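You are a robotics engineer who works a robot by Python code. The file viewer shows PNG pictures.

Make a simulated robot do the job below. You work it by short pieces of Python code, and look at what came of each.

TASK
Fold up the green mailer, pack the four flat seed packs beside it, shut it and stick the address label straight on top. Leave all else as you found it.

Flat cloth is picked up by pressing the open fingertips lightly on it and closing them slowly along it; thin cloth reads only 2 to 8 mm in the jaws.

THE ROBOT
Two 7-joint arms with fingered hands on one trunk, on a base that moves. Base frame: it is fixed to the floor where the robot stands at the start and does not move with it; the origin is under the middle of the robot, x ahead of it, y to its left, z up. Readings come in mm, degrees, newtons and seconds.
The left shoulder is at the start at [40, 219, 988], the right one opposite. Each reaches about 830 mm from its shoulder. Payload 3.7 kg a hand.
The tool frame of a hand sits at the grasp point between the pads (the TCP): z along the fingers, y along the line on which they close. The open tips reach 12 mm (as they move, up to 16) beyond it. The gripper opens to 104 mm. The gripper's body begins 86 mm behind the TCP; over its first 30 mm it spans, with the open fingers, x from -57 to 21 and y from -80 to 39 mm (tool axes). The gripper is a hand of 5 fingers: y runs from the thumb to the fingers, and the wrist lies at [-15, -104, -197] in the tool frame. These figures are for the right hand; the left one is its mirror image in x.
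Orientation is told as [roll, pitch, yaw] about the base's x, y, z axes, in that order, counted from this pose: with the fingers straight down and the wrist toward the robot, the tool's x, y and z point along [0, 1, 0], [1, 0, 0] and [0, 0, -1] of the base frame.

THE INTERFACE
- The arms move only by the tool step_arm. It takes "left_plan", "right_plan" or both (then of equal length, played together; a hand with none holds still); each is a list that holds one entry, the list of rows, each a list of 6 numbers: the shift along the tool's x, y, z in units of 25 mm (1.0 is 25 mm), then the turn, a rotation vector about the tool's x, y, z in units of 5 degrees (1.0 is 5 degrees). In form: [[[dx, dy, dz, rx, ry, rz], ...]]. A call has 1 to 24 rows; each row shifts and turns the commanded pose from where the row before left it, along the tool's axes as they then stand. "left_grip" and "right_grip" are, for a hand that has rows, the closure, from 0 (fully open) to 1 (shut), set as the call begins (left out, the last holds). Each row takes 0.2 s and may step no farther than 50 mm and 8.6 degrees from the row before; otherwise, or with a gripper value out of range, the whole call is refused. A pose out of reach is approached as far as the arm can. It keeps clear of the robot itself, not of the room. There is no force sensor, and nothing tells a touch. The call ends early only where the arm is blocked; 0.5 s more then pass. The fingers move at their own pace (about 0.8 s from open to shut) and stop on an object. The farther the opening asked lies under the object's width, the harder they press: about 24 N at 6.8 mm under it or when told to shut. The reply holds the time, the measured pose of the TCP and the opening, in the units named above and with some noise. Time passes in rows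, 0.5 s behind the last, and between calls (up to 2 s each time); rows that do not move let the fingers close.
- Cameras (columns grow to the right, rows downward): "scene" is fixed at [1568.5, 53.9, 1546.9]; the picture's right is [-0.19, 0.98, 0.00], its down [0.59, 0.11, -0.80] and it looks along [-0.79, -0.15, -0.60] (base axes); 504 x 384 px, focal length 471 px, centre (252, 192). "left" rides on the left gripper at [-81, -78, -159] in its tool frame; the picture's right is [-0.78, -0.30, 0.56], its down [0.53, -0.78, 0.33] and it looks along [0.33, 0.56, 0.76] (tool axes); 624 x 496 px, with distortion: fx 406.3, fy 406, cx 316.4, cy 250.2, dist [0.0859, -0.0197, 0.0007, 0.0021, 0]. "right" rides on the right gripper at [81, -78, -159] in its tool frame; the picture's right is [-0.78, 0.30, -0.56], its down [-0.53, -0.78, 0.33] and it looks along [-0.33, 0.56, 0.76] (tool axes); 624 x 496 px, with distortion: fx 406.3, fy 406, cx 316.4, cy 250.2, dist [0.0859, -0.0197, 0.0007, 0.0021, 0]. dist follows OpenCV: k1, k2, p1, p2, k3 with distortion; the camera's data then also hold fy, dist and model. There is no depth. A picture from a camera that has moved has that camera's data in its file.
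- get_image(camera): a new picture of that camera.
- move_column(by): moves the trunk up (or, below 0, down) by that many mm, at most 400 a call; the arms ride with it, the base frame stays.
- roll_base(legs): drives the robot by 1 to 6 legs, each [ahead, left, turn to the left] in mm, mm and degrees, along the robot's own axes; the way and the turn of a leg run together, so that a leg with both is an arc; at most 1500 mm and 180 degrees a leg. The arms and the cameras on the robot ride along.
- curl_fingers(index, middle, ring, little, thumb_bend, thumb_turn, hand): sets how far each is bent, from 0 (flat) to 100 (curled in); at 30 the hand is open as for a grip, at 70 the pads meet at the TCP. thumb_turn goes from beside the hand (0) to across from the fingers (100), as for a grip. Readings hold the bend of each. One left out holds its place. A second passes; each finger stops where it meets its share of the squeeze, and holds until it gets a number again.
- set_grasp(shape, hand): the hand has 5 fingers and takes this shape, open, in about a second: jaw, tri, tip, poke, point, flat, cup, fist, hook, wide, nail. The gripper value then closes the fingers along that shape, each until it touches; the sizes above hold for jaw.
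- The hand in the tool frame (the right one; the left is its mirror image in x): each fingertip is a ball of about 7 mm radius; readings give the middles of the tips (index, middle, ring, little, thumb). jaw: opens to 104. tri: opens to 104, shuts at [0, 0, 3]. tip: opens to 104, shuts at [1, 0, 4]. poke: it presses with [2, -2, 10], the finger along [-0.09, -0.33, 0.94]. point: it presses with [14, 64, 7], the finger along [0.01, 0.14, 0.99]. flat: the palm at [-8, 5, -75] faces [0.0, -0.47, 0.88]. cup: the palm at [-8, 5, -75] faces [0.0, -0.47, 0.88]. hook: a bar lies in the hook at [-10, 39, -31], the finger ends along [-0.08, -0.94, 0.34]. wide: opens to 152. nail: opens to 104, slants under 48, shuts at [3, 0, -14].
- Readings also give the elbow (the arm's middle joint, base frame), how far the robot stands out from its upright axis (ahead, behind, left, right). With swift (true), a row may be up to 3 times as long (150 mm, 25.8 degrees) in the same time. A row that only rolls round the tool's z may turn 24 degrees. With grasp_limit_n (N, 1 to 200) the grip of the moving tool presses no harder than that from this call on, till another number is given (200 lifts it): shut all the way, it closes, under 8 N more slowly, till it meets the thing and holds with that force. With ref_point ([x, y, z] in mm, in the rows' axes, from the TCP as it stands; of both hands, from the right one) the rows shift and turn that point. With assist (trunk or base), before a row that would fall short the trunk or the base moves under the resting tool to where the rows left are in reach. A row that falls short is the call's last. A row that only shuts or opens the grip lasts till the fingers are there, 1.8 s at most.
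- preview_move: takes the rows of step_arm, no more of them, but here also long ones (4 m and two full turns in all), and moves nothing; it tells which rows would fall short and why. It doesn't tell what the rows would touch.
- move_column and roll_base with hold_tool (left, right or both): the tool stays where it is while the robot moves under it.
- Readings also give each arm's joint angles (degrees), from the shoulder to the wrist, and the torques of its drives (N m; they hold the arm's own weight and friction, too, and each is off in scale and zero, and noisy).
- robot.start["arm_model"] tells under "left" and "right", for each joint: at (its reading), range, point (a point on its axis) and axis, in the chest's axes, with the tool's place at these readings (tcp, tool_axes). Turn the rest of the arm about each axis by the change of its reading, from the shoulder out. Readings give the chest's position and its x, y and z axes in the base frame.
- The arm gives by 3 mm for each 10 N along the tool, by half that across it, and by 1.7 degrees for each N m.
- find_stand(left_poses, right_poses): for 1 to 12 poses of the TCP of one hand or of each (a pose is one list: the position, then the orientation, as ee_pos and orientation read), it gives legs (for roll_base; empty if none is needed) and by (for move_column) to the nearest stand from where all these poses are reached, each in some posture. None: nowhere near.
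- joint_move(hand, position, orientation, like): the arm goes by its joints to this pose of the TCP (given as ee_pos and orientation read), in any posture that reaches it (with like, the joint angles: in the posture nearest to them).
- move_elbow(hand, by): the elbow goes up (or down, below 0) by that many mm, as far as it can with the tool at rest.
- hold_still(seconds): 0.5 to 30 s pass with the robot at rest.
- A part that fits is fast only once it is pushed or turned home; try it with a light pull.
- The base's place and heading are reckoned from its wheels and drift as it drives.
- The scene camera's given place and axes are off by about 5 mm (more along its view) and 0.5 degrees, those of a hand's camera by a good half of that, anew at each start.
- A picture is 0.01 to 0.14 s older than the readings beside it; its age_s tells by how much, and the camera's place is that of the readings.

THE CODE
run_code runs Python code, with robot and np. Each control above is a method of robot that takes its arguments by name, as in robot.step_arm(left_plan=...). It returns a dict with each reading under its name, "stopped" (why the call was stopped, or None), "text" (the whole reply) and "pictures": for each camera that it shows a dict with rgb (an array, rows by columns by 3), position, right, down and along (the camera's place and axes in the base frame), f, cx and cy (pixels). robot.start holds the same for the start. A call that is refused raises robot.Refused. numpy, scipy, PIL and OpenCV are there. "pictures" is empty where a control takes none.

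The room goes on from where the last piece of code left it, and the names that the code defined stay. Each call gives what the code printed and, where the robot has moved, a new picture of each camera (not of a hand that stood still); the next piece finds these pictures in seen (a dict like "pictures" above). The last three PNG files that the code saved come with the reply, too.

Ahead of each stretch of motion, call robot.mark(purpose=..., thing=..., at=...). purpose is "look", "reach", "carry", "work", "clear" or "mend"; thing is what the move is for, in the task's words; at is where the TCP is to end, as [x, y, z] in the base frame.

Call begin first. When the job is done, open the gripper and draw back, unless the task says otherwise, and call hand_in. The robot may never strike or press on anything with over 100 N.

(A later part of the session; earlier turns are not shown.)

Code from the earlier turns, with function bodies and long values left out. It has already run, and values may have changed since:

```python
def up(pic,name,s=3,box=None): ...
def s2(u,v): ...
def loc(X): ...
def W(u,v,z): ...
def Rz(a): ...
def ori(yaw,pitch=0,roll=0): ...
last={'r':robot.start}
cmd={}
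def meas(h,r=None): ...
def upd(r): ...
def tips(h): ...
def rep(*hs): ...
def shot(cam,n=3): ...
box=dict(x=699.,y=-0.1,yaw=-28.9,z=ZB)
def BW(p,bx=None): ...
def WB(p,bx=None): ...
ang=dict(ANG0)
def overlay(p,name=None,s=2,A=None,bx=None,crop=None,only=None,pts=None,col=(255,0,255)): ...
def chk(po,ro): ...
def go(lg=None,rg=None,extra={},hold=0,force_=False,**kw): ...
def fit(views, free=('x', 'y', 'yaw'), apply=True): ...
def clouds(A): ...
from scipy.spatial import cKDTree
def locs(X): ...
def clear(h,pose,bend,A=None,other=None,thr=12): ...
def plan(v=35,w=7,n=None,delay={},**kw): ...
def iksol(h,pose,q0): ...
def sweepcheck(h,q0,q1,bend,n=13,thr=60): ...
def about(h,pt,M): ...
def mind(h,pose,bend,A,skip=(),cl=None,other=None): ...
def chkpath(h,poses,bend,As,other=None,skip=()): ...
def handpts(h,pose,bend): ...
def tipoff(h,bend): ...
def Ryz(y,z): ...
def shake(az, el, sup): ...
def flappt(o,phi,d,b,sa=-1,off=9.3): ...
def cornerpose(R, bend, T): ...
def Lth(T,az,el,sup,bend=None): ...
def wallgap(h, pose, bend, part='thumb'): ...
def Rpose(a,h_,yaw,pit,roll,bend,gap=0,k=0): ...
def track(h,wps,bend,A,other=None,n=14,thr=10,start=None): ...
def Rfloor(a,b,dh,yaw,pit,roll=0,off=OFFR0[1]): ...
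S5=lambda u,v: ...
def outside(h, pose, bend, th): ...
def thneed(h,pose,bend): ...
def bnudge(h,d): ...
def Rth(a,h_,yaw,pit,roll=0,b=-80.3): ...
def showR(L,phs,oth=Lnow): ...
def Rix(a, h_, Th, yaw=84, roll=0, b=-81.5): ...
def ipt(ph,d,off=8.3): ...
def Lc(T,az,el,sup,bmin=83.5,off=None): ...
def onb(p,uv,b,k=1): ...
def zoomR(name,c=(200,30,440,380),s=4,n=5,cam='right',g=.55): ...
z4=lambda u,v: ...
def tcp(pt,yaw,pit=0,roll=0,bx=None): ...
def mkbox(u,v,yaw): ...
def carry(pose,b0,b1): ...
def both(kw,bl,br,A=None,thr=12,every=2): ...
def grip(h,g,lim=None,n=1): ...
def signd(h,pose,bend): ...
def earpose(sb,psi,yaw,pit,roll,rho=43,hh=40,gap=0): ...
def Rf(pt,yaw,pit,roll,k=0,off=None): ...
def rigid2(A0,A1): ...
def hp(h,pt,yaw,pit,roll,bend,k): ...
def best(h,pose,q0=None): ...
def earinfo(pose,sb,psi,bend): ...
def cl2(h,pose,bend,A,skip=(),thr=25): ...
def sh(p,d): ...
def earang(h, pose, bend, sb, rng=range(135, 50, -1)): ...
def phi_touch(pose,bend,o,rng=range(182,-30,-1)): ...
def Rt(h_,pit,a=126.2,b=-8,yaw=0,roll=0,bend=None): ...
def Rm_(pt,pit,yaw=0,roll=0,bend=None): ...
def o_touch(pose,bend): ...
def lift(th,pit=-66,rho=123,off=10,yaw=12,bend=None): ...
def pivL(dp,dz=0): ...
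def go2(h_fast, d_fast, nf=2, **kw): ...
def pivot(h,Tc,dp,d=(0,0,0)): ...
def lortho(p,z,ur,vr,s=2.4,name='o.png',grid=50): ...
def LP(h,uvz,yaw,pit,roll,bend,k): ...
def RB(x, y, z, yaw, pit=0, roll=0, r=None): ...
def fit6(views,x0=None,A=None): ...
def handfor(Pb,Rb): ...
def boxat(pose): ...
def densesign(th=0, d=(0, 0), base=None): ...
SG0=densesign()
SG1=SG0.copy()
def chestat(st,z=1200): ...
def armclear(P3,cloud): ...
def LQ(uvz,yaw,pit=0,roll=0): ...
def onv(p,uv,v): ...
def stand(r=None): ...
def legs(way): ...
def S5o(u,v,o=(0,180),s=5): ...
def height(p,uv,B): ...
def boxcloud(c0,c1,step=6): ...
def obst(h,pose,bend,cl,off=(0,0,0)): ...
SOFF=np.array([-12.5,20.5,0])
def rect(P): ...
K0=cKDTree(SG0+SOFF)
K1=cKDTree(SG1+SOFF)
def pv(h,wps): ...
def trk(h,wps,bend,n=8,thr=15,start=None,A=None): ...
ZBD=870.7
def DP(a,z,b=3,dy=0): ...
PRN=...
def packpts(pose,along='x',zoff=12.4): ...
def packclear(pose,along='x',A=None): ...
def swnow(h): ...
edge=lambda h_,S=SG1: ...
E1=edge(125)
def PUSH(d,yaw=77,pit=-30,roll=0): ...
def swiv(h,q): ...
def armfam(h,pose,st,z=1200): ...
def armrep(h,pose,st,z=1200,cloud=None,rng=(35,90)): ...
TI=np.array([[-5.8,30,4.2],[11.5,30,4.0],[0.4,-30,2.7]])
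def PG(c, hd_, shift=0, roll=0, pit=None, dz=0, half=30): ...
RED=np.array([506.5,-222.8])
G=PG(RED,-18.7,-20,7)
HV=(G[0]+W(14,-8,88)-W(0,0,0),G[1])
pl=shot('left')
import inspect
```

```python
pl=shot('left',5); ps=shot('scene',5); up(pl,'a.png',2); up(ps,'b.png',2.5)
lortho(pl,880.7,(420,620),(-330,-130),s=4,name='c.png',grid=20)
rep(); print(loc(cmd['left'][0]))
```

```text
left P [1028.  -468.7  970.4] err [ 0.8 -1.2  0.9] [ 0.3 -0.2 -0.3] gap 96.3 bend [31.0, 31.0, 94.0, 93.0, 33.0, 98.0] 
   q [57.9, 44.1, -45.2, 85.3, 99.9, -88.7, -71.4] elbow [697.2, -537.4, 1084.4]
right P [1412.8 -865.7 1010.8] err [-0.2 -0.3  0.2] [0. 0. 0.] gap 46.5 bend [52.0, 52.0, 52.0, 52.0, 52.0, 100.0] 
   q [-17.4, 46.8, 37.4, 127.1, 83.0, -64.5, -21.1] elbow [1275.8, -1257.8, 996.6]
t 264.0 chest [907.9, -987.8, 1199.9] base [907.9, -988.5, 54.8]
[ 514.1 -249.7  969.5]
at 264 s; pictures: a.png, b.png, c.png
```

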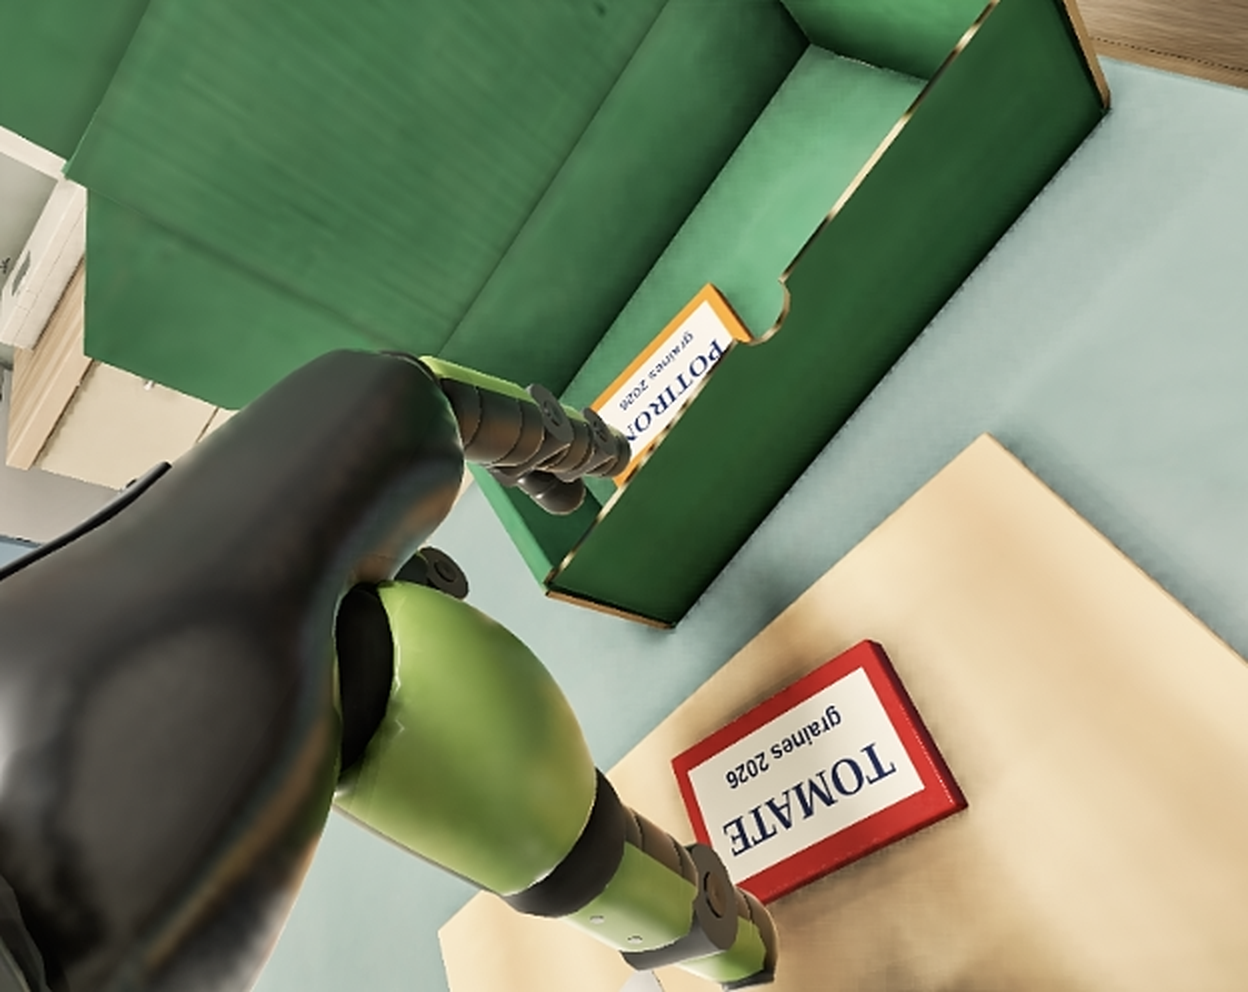

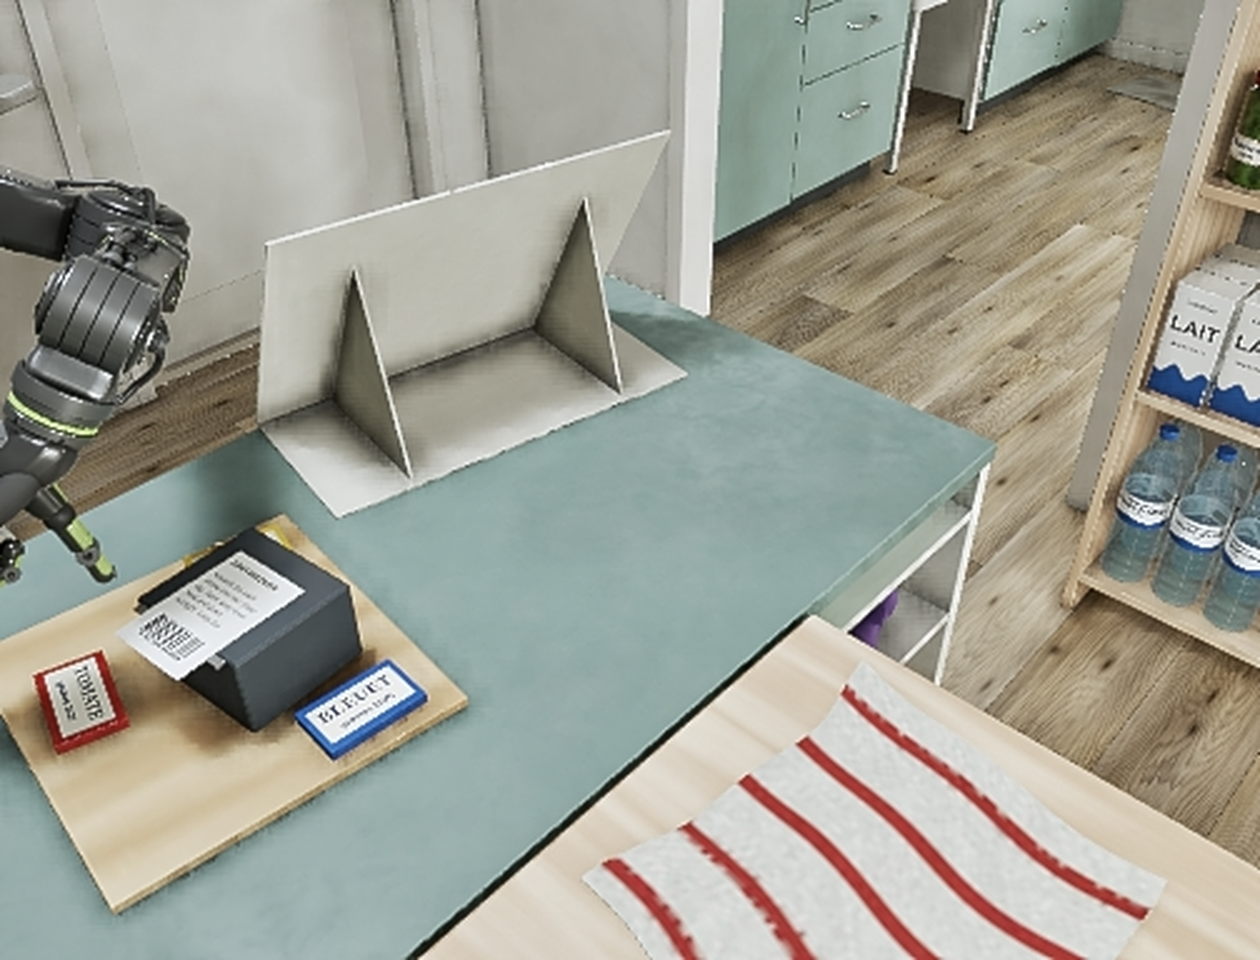

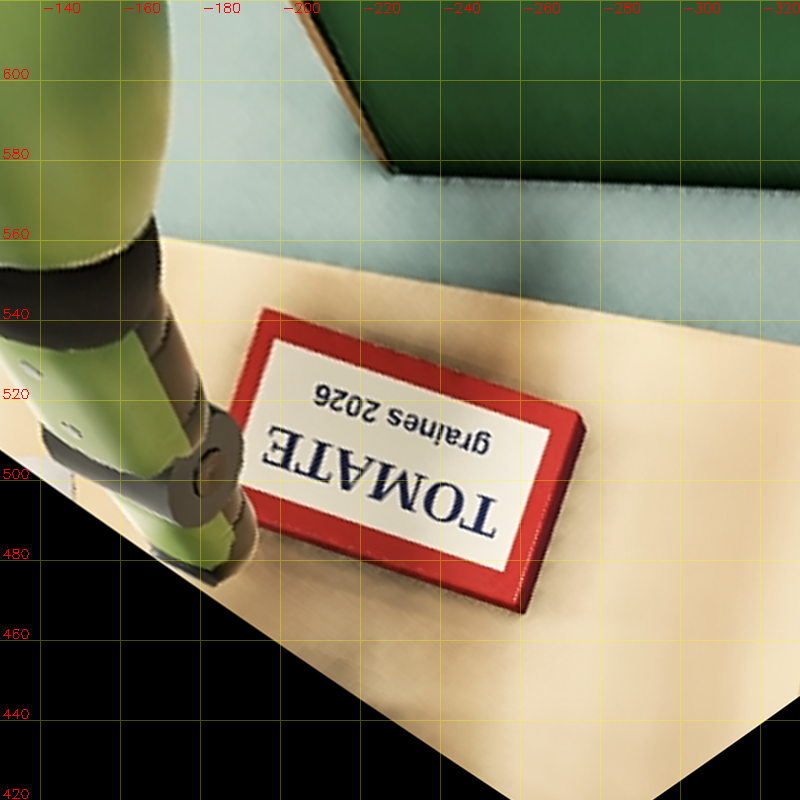

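```python
RED=np.array([506.5,-227.]); PRN=PRN+[-1,-4,0]
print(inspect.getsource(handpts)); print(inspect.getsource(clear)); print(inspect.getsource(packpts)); print(TI)
for s_,ro_ in((-20,7),(-15,7),(-15,10),(-12,10)):
    G=PG(RED,-18.7,shift=s_,roll=ro_); print(s_,ro_,loc(G[0]),obst('left',G,48,PRN),obst('left',G,55,PRN),clear('left',G,48), locs(G[0]+TI@G[1].T))
print(loc(HV[0]))
```

```text
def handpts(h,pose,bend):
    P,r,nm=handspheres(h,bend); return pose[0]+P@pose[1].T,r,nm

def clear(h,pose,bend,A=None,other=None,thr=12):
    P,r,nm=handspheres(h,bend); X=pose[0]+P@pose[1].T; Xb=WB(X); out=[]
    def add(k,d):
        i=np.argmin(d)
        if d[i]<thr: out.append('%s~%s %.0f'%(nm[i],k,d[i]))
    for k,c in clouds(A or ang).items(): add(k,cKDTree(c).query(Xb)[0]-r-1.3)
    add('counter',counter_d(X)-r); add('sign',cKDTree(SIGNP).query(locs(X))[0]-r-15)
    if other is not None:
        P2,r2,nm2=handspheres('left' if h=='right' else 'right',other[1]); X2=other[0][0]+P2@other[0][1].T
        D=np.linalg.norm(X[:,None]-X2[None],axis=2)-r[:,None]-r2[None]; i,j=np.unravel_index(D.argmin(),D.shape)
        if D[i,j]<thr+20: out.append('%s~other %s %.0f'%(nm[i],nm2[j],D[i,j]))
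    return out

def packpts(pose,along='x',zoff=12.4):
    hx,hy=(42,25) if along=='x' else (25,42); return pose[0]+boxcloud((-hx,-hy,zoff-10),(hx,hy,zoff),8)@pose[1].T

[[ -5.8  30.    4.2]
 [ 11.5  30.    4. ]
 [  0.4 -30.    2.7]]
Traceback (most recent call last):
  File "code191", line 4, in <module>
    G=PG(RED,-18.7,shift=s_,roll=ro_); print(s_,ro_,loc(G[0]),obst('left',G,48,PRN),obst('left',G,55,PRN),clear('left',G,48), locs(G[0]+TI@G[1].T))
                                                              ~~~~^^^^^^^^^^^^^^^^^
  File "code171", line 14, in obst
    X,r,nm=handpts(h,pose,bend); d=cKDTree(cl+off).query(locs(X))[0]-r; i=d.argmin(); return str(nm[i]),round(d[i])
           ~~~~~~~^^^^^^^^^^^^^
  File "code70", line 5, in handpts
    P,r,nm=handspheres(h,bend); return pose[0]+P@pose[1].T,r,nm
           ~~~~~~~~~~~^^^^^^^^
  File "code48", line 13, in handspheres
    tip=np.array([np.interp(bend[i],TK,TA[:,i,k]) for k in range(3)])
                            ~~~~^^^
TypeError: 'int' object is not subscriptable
at 264 s; pictures: none, as the robot has not moved
```

```python
b1=[46,46,94,93,46,98]; b2=[54,54,94,93,54,98]
for s_,ro_ in((-20,7),(-15,7),(-15,10),(-12,10)):
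    G=PG(RED,-18.7,shift=s_,roll=ro_); print(s_,ro_,loc(G[0]),obst('left',G,b1,PRN),obst('left',G,b2,PRN),clear('left',G,b1), locs(G[0]+TI@G[1].T))
print(loc(HV[0]))
```

```text
-20 7 [ 500.1 -245.9  881.5] ('thumb1', 8) ('thumb1', 10) ['thumb2~counter 6'] [[ 527.  -260.6  877.7]
 [ 532.4 -244.3  880. ]
 [ 472.  -235.7  877.7]]
-15 7 [ 501.7 -241.2  881.5] ('thumb1', 3) ('thumb1', 6) ['thumb2~counter 6'] [[ 528.6 -255.8  877.7]
 [ 534.  -239.6  880. ]
 [ 473.6 -230.9  877.7]]
-15 10 [ 501.7 -241.2  881.6] ('thumb1', 5) ('thumb1', 8) ['thumb2~counter 6'] [[ 528.7 -255.6  877.7]
 [ 534.  -239.5  880.9]
 [ 473.7 -230.8  877.7]]
-12 10 [ 502.7 -238.4  881.6] ('thumb1', 3) ('thumb1', 6) ['thumb2~counter 6'] [[ 529.7 -252.8  877.7]
 [ 535.  -236.6  880.9]
 [ 474.6 -228.   877.7]]
[ 514.1 -249.7  969.5]
at 264 s; pictures: none, as the robot has not moved
```

```python
G=PG(RED,-18.7,shift=-20,roll=7)
robot.mark(purpose='reach',thing='red seed pack',at=[float(x) for x in G[0]])
G1=(G[0]+[0,0,28],G[1])
t0=np.array(last['r']['left_joint torques'])
go(left=[G1,G],v=14,lg=0.40)
rep('left'); print(locs(tips('left')), last['r']['left_fingertips'])
pl=shot('left',3); up(pl,'a.png',2)
```

```text
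left P [1015.5 -458.7  882.9] err [-1.2 -1.3  1.4] [ 0.3 -0.1 -0.3] gap 61.6 bend [46.0, 46.0, 95.0, 96.0, 47.0, 100.0] 
   q [50.1, 43.7, -47.4, 79.2, 97.4, -82.2, -82.2] elbow [688.9, -554.3, 1056.7]
t 266.2 chest [907.7, -988.2, 1200.3] base [907.9, -988.5, 54.8]
[[ 533.1 -267.8  879.7]
 [ 538.5 -250.8  881. ]
 [ 496.5 -228.   940.8]
 [ 498.2 -217.7  948.1]
 [ 463.1 -234.6  878.8]] [[-8.7, 38.1, 3.4], [9.2, 37.7, 4.4], [24.8, -7.4, -55.5], [36.0, -8.9, -61.5], [0.1, -38.9, 2.8]]
at 266 s; pictures: scene, left, a.png
```

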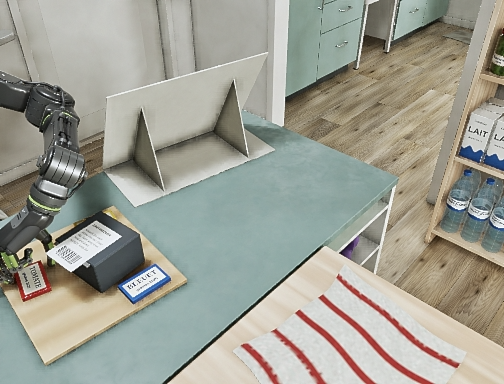

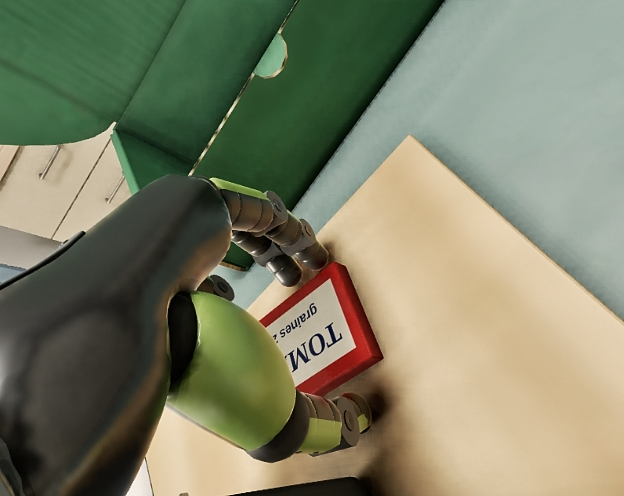

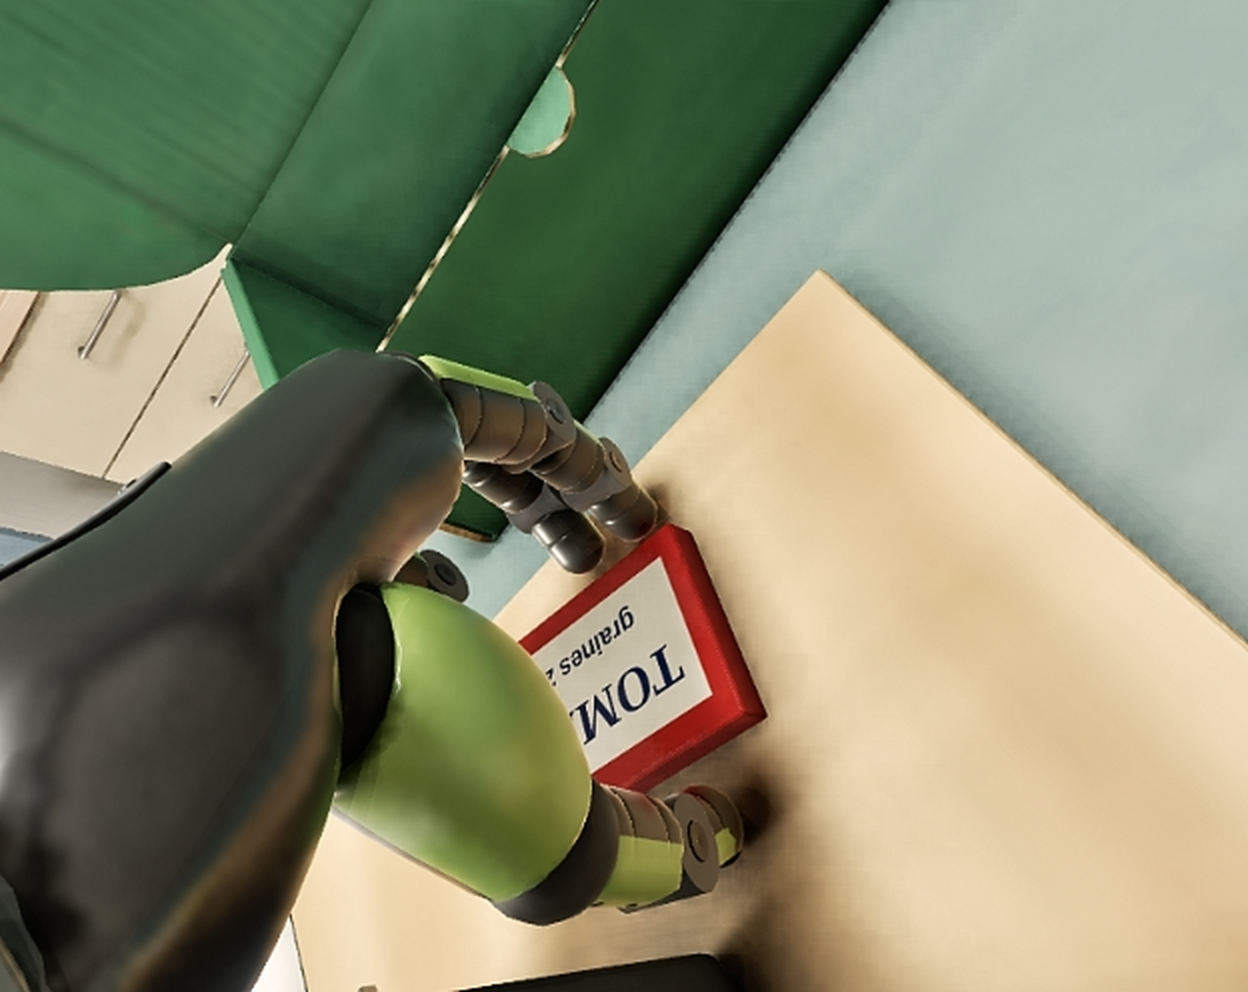

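```python
G2=(cmd['left'][0]+[0,0,-1.8],cmd['left'][1])
go(left=[G2],n=2)
r=grip('left',0.62,lim=8,n=1)
rep('left'); print(locs(tips('left')), last['r']['left_fingertips'])
pl=shot('left',3); up(pl,'a.png',2)
```

```text
left P [1014.2 -457.8  881.6] err [-2.5 -0.4  1.9] [ 0.6  0.  -0.4] gap 47.8 bend [52.0, 52.0, 100.0, 100.0, 50.0, 100.0] 
   q [50.3, 43.6, -47.4, 79.0, 97.2, -82.3, -82.3] elbow [694.6, -552.8, 1057.6]
t 268.3 chest [906.1, -986.2, 1199.1] base [907.9, -988.5, 54.7]
[[ 523.8 -263.7  877. ]
 [ 530.4 -248.1  879.6]
 [ 495.1 -229.1  946.9]
 [ 497.1 -219.   953.6]
 [ 468.3 -236.6  877.9]] [[-7.5, 29.5, 4.5], [9.6, 30.7, 4.1], [24.7, -7.0, -62.9], [35.7, -8.2, -68.2], [0.2, -31.8, 2.9]]
at 268 s; pictures: scene, left, a.png
```

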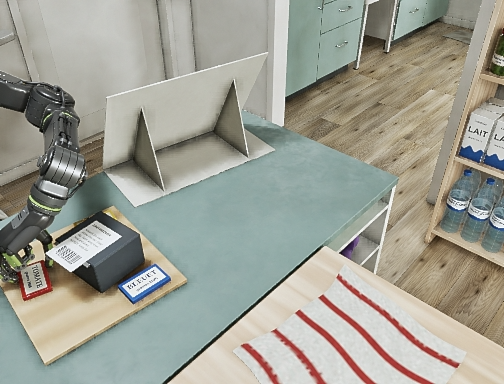

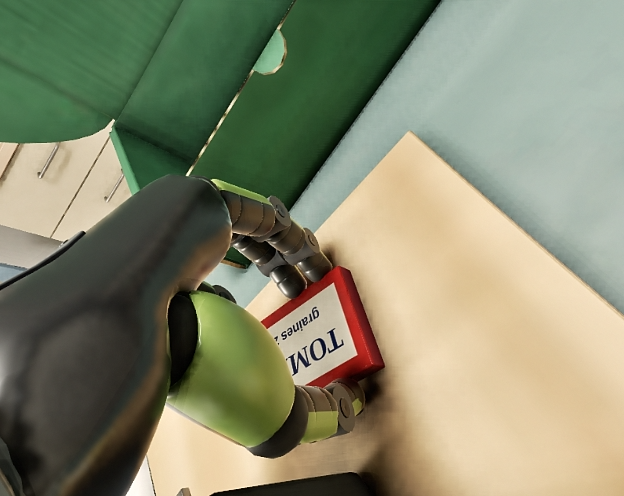

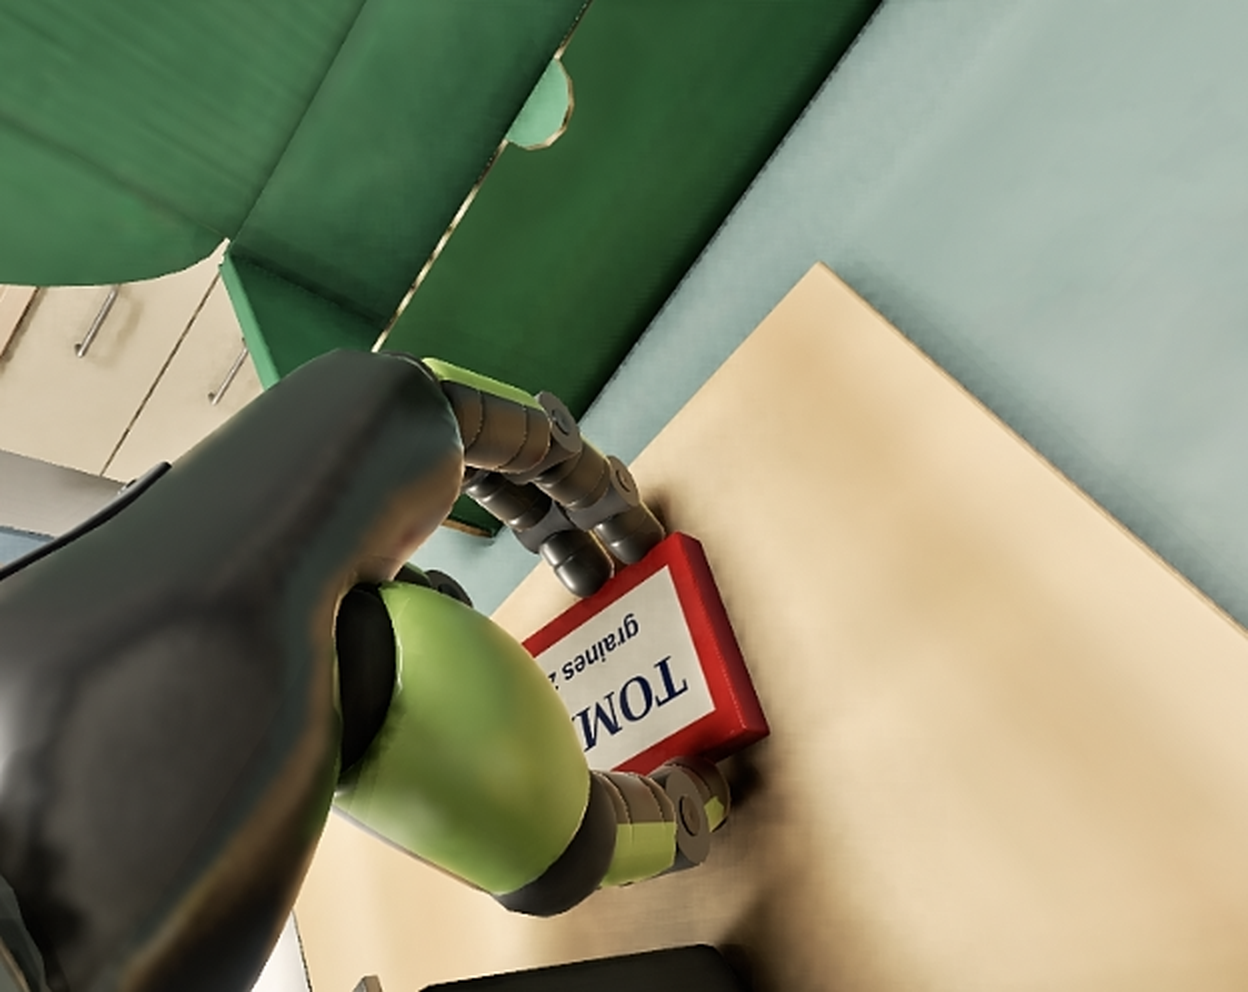

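```python
def inhand(c,hd_,h='left'):
    P,R=meas(h); Rp=Rz(hd_-28.8); Pp=W(c[0],c[1],ZBD); return (R.T@(Pp-P),R.T@Rp)   # pack frame: x across width, y along length, z up, origin under its middle
def dropose(T,a,b,z,dyaw=0):
    Rp=Rz(float(np.degrees(np.arctan2(*(BW((0,1,0))-BW((0,0,0)))[1::-1])))+dyaw); R=Rp@T[1].T; return (BW((a,b,z))-R@T[0],R)
def pkpts(pose,T): return pose[0]+(boxcloud((-25,-41.5,0),(25,41.5,10),6)@T[1].T+T[0])@pose[1].T
def pkclear(pose,T):
    X=pkpts(pose,T); return round(cKDTree(PRN).query(locs(X))[0].min()),round(min(cKDTree(c).query(WB(X))[0].min() for k,c in clouds(ang).items() if k!='base'))
T=inhand(RED+[-1.5,0],-18.5); print(T[0])
bnow=[52,52,100,100,50,100]
D=dropose(T,45,3,3.5); print(WB(D[0]),clear('left',D,bnow,thr=25),clear('left',D,[46,46,95,95,46,100],thr=25),pkclear(D,T))
D1=dropose(T,45,-5,45); D2=dropose(T,30,-30,100,dyaw=-4)
c0=cmd['left']; U1=(c0[0]+[0,0,45]+4*(W(1,0,0)-W(0,0,0)),c0[1]); U2=(W(540,-275,972),ori(-14-28.8,-1.2,7))
wps=[U1,U2,D2,D1,D]
po,ro=plan(left=wps,v=25); print(chk(po,ro))
for p in po['left']: print(loc(p[0]),clear('left',p,bnow,thr=18),pkclear(p,T),obst('left',p,bnow,PRN))
print(armrep('left',D,stand()))
```

```text
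[20.1 -0.4 13.6]
[66.6  2.9 14.4] ['thumb2~base -0', 'index1~oF 17', 'index1~rF 12', 'index1~iF 12', 'thumb1~F 15', 'thumb1~eFF 20', 'middle1~B 17', 'index1~eBF 17', 'middle1~lid 20', 'thumb2~counter 2'] ['thumb2~base 0', 'index1~oF 17', 'index1~rF 12', 'index1~iF 12', 'thumb1~F 13', 'thumb1~eFF 20', 'middle1~B 15', 'index1~eBF 17', 'middle1~lid 17', 'thumb2~counter 3'] (226, 23)
(16, ['every row is in reach'])
[ 500.5 -245.9  892.7] ['thumb2~counter 17'] (34, 52) ('thumb1', 9)
[ 502.9 -245.9  916.6] [] (32, 50) ('thumb2', 14)
[ 508.5 -248.3  938.1] [] (21, 45) ('thumb2', 24)
[ 522.4 -258.9  959.6] [] (35, 35) ('thumb2', 46)
[ 538.  -273.   971.7] [] (54, 32) ('thumb2', 69)
[ 552.  -288.8  972.6] [] (70, 31) ('thumb2', 89)
[ 567.5 -309.1  973.2] [] (92, 32) ('thumb2', 114)
[ 583.8 -331.5  973.7] [] (117, 33) ('thumb2', 142)
[ 599.7 -353.6  974. ] [] (142, 33) ('thumb2', 169)
[ 614.3 -372.8  974.1] [] (164, 33) ('thumb2', 194)
[ 626.7 -386.6  974.2] [] (182, 36) ('thumb2', 213)
[ 637.8 -395.5  964. ] [] (194, 35) ('thumb2', 226)
[ 648.3 -401.7  938.2] [] (205, 24) ('palm', 228)
[ 655.4 -403.9  913.3] [] (214, 23) ('wrist', 219)
[ 660.3 -404.4  889.9] ['thumb2~base 12', 'index1~rF 14', 'index1~iF 14', 'thumb1~F 14', 'thumb2~counter 14'] (222, 22) ('wrist', 207)
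[ 661.9 -403.9  877.7] ['thumb2~base -0', 'index1~oF 17', 'index1~rF 12', 'index1~iF 12', 'thumb1~F 15', 'middle1~B 17', 'index1~eBF 17', 'thumb2~counter 2'] (226, 23) ('wrist', 201)
(23, 111)
at 268 s; pictures: scene
```

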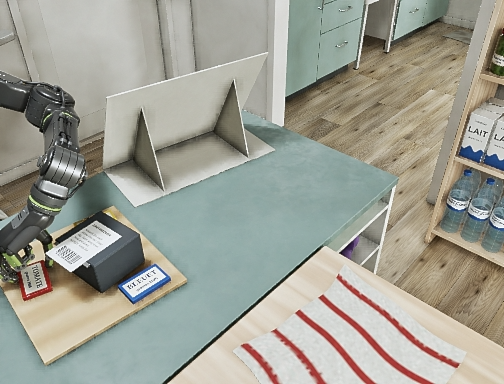

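```python
D=dropose(T,45,3,10)
robot.mark(purpose='carry',thing='red seed pack',at=[float(x) for x in dropose(T,45,3,.5)[0]])
go(left=[U1,U2,D2,D1,D],v=22)
rep('left'); pl=shot('left',3); up(pl,'a.png',2); overlay(pl,'b.png') if False else None
```

```text
left P [1081.6 -674.3  884. ] err [-0.9 -0.4 -0.2] [-0.1 -0.  -0. ] gap 38.8 bend [53.0, 56.0, 98.0, 99.0, 55.0, 100.0] 
   q [41.1, 39.4, -58.7, 122.5, 63.0, -66.0, -20.7] elbow [698.2, -574.5, 1013.3]
t 273.1 chest [908.7, -987.8, 1199.6] base [907.9, -988.5, 54.8]
at 273 s; pictures: scene, left, a.png
```

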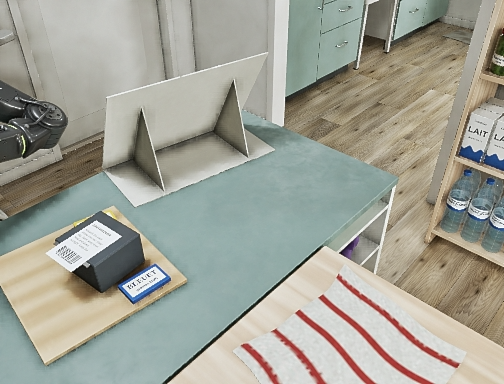

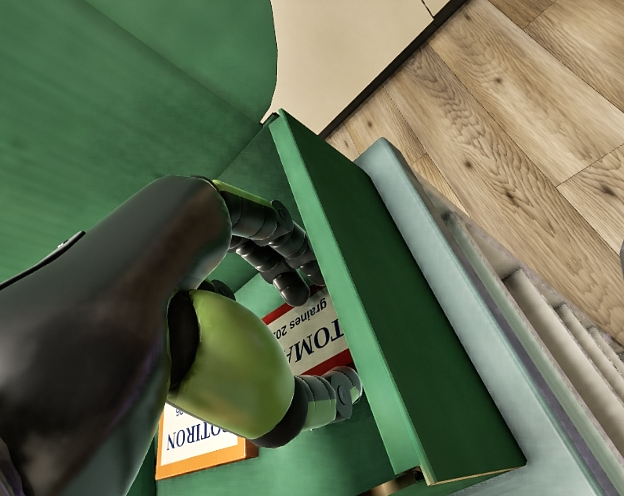

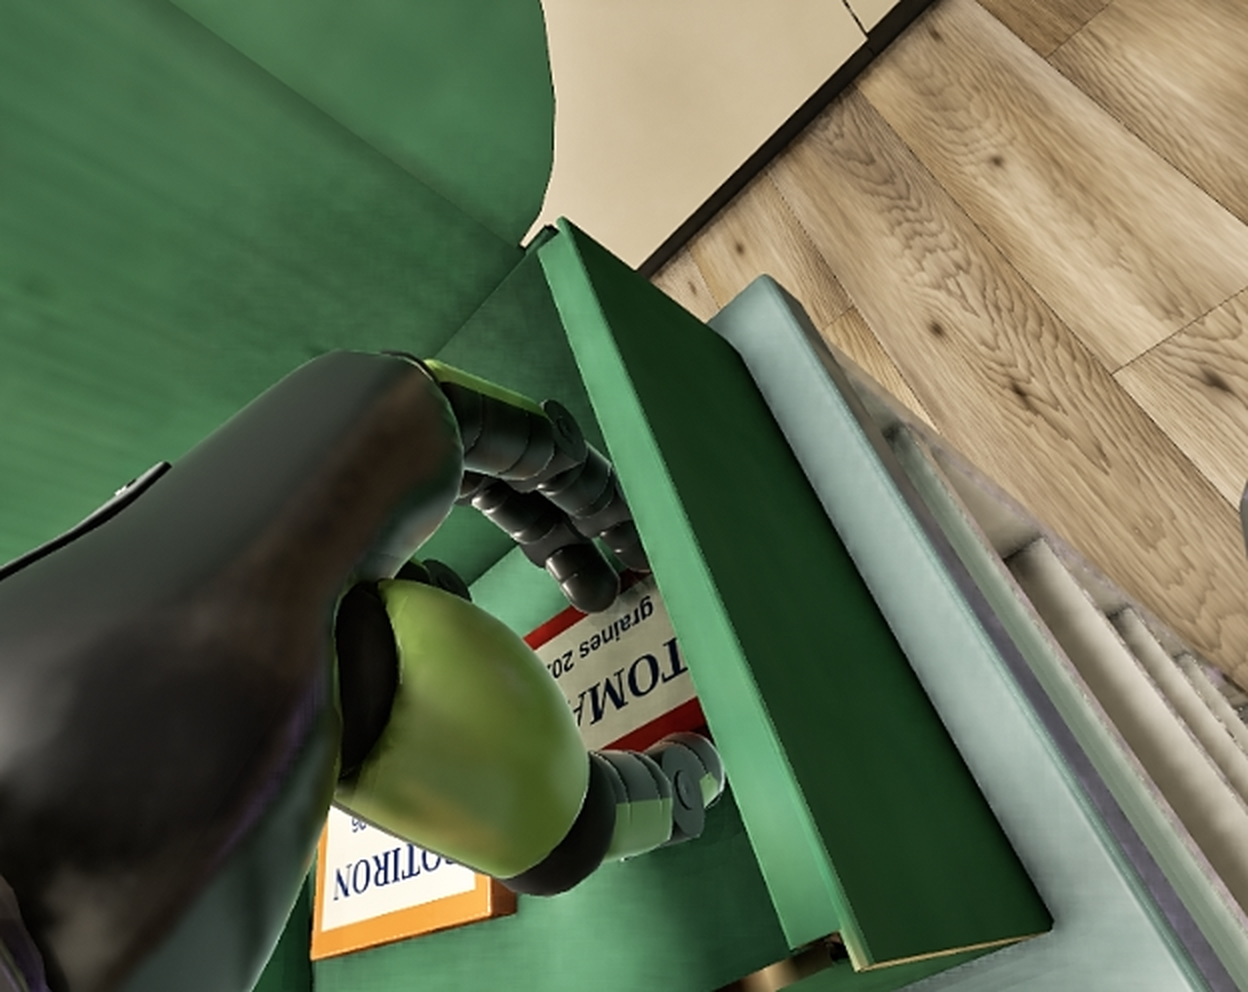

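```python
go(left=[dropose(T,45,3,6)],n=1)
robot.mark(purpose='clear',thing='red seed pack',at=[float(x) for x in dropose(T,40,-15,100)[0]])
grip('left',0.38,n=1)
print(last['r']['left_finger_gap'])
go(left=[dropose(T,45,0,45),dropose(T,38,-18,105,dyaw=3)],v=25)
rep('left'); pl=shot('left',3); up(pl,'a.png',2)
```

```text
63.3
left P [1068.  -659.9  978.4] err [-1.  -2.2 -0.8] [ 0.3  0.1 -0.3] gap 63.0 bend [45.0, 45.0, 95.0, 96.0, 46.0, 100.0] 
   q [51.4, 41.6, -51.2, 128.4, 73.5, -75.7, -12.5] elbow [704.3, -550.5, 1055.4]
t 276.8 chest [908.7, -987.7, 1199.6] base [907.9, -988.5, 54.8]
at 277 s; pictures: scene, left, a.png
```

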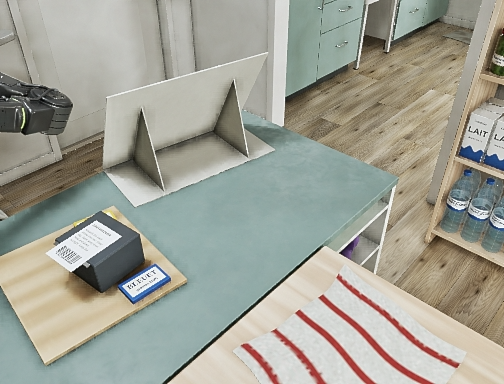

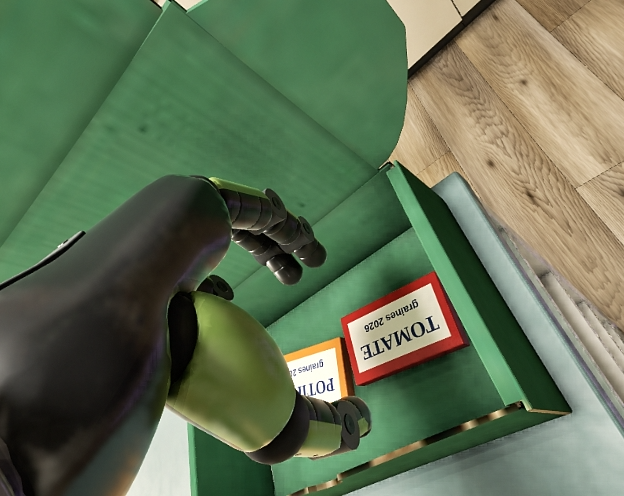

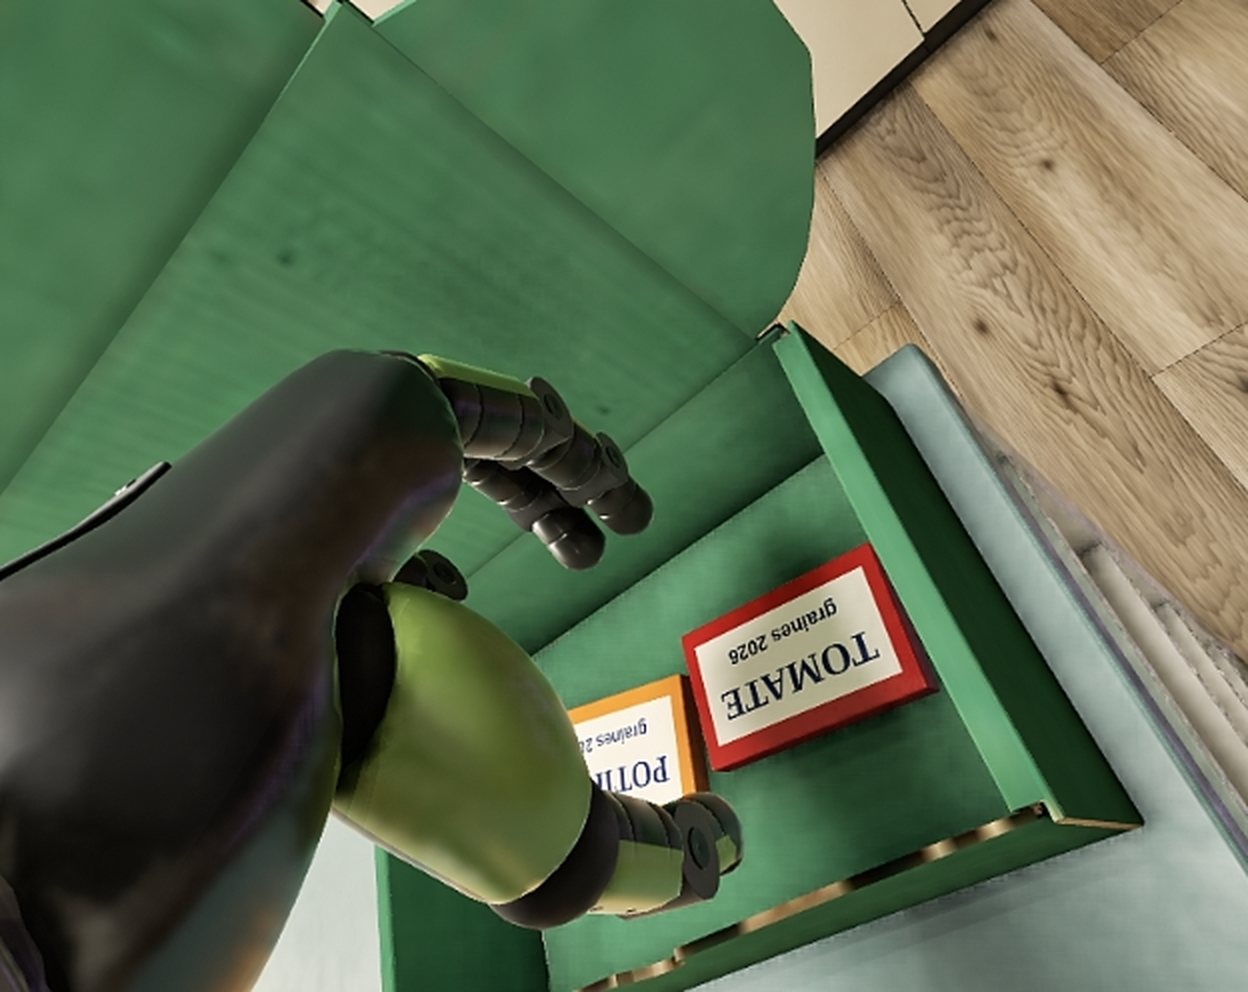

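```python
pl=shot('left',5); ps=shot('scene',7)
lortho(pl,873.5,(560,760),(-480,-200),s=3.5,name='c.png',grid=20)
overlay_src=inspect.getsource(overlay); print(overlay_src)
print(K0,K1,E1,SOFF)
up(ps,'b.png',5,(0,30,300,330))
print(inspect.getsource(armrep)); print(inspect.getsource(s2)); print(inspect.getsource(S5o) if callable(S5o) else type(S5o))
```

```text
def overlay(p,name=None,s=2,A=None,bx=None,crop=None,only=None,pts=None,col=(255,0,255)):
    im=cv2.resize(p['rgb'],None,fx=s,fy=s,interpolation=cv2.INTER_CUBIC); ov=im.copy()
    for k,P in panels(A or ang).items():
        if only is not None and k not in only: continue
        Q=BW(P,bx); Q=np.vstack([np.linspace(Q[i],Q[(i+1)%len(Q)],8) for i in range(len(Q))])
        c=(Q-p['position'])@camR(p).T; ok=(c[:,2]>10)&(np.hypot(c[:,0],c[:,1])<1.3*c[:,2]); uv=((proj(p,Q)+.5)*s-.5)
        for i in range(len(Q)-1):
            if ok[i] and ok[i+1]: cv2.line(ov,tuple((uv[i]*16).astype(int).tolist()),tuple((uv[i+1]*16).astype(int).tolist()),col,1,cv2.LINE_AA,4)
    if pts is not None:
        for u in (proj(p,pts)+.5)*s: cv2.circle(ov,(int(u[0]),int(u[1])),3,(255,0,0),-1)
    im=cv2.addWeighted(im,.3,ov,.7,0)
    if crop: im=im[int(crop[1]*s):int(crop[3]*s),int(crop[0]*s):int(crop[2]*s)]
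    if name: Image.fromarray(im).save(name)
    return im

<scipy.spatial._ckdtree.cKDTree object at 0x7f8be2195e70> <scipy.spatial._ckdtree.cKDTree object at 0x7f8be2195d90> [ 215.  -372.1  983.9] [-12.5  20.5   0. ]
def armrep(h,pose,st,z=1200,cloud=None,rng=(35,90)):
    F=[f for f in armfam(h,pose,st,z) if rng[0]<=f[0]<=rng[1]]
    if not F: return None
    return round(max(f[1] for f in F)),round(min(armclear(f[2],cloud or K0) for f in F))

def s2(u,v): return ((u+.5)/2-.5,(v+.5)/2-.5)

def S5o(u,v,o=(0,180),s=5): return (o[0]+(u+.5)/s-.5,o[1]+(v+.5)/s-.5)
at 277 s; pictures: c.png, b.png
```

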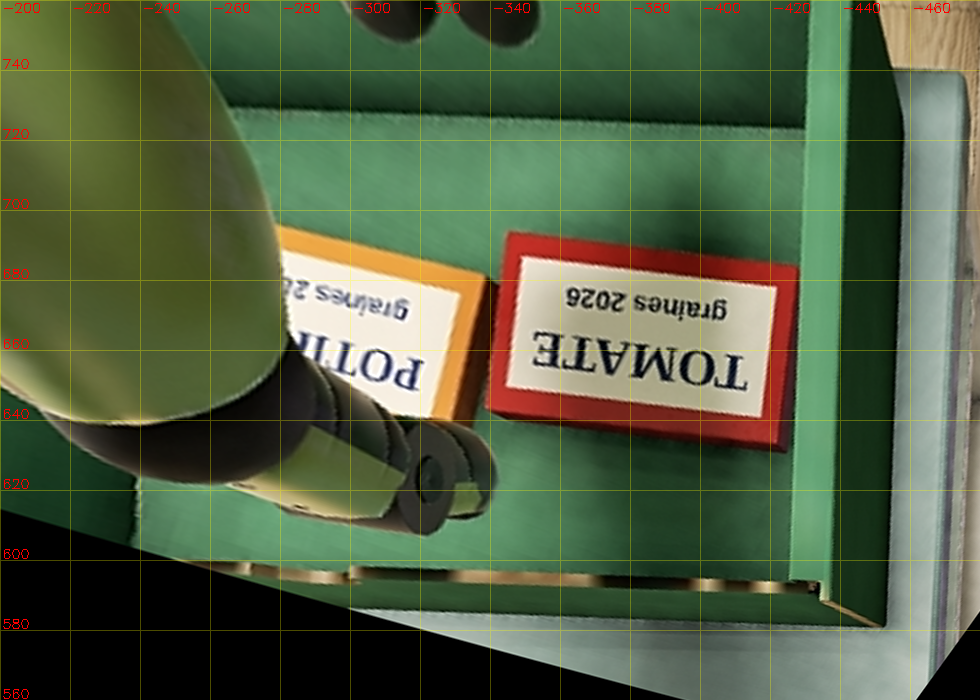

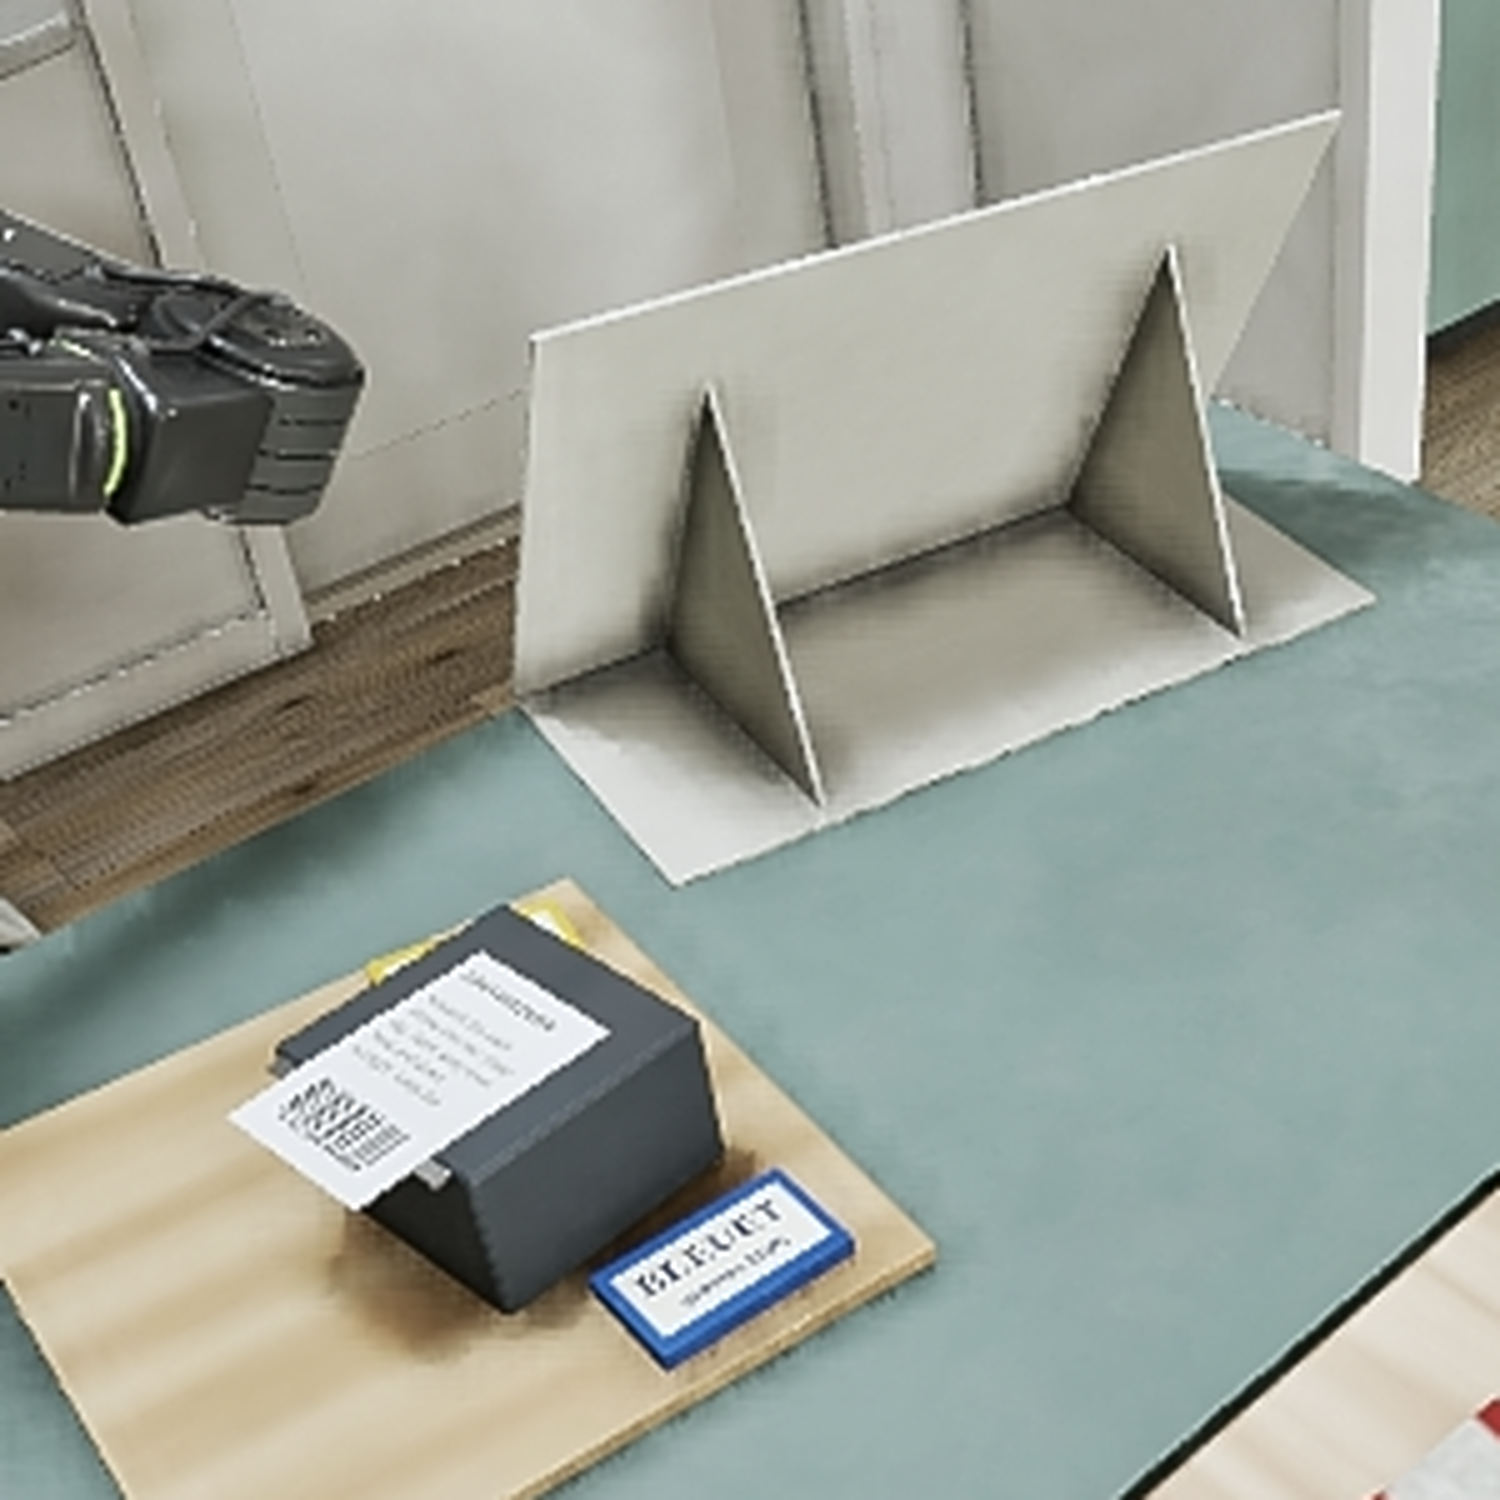

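```python
print(SG1.min(0),SG1.max(0),SG0.min(0),SG0.max(0))
bt=[45,45,95,96,46,100]
for d in ((25,-8,0),(5,-2,0),(0,0,0)):
    p=PUSH(d,77,-25); X,r,nm=handpts('left',p,bt); dd=K1.query(locs(X))[0]-r
    o={}
    for n_,d_ in zip(nm,dd): o[str(n_)]=min(o.get(str(n_),999),round(d_))
    print(d,loc(p[0]),sorted(o.items(),key=lambda x:x[1])[:6],obst('left',p,bt,PRN),clear('left',p,bt),armrep('left',p,stand(),cloud=K1))
p=PUSH((-28,18,0),77,-25); print(loc(p[0]),obst('left',p,bt,PRN),armrep('left',p,stand(),cloud=K0))
```

```text
[-194.7 -459.4  863. ] [ 246.5 -222.6 1122. ] [-224. -442.  863.] [ 214. -225. 1122.]
(25, -8, 0) [ 301.3 -372.2  918.9] [('little1', 26), ('palm', 27), ('little2', 38), ('little3', 44), ('ring1', 45), ('ring3', 52)] ('index3', 112) ['little1~sign 11'] (14, 131)
(5, -2, 0) [ 281.3 -366.2  918.9] [('little1', 6), ('palm', 6), ('little2', 23), ('little3', 23), ('ring1', 24), ('ring3', 31)] ('index3', 112) ['little1~sign -9'] (18, 123)
(0, 0, 0) [ 276.3 -364.2  918.9] [('little1', 0), ('palm', 1), ('little3', 18), ('ring1', 19), ('little2', 21), ('ring3', 26)] ('index3', 112) ['little1~sign -15'] (19, 121)
[ 248.3 -346.2  918.9] ('index2', 111) (25, 121)
at 277 s; pictures: none, as the robot has not moved
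```

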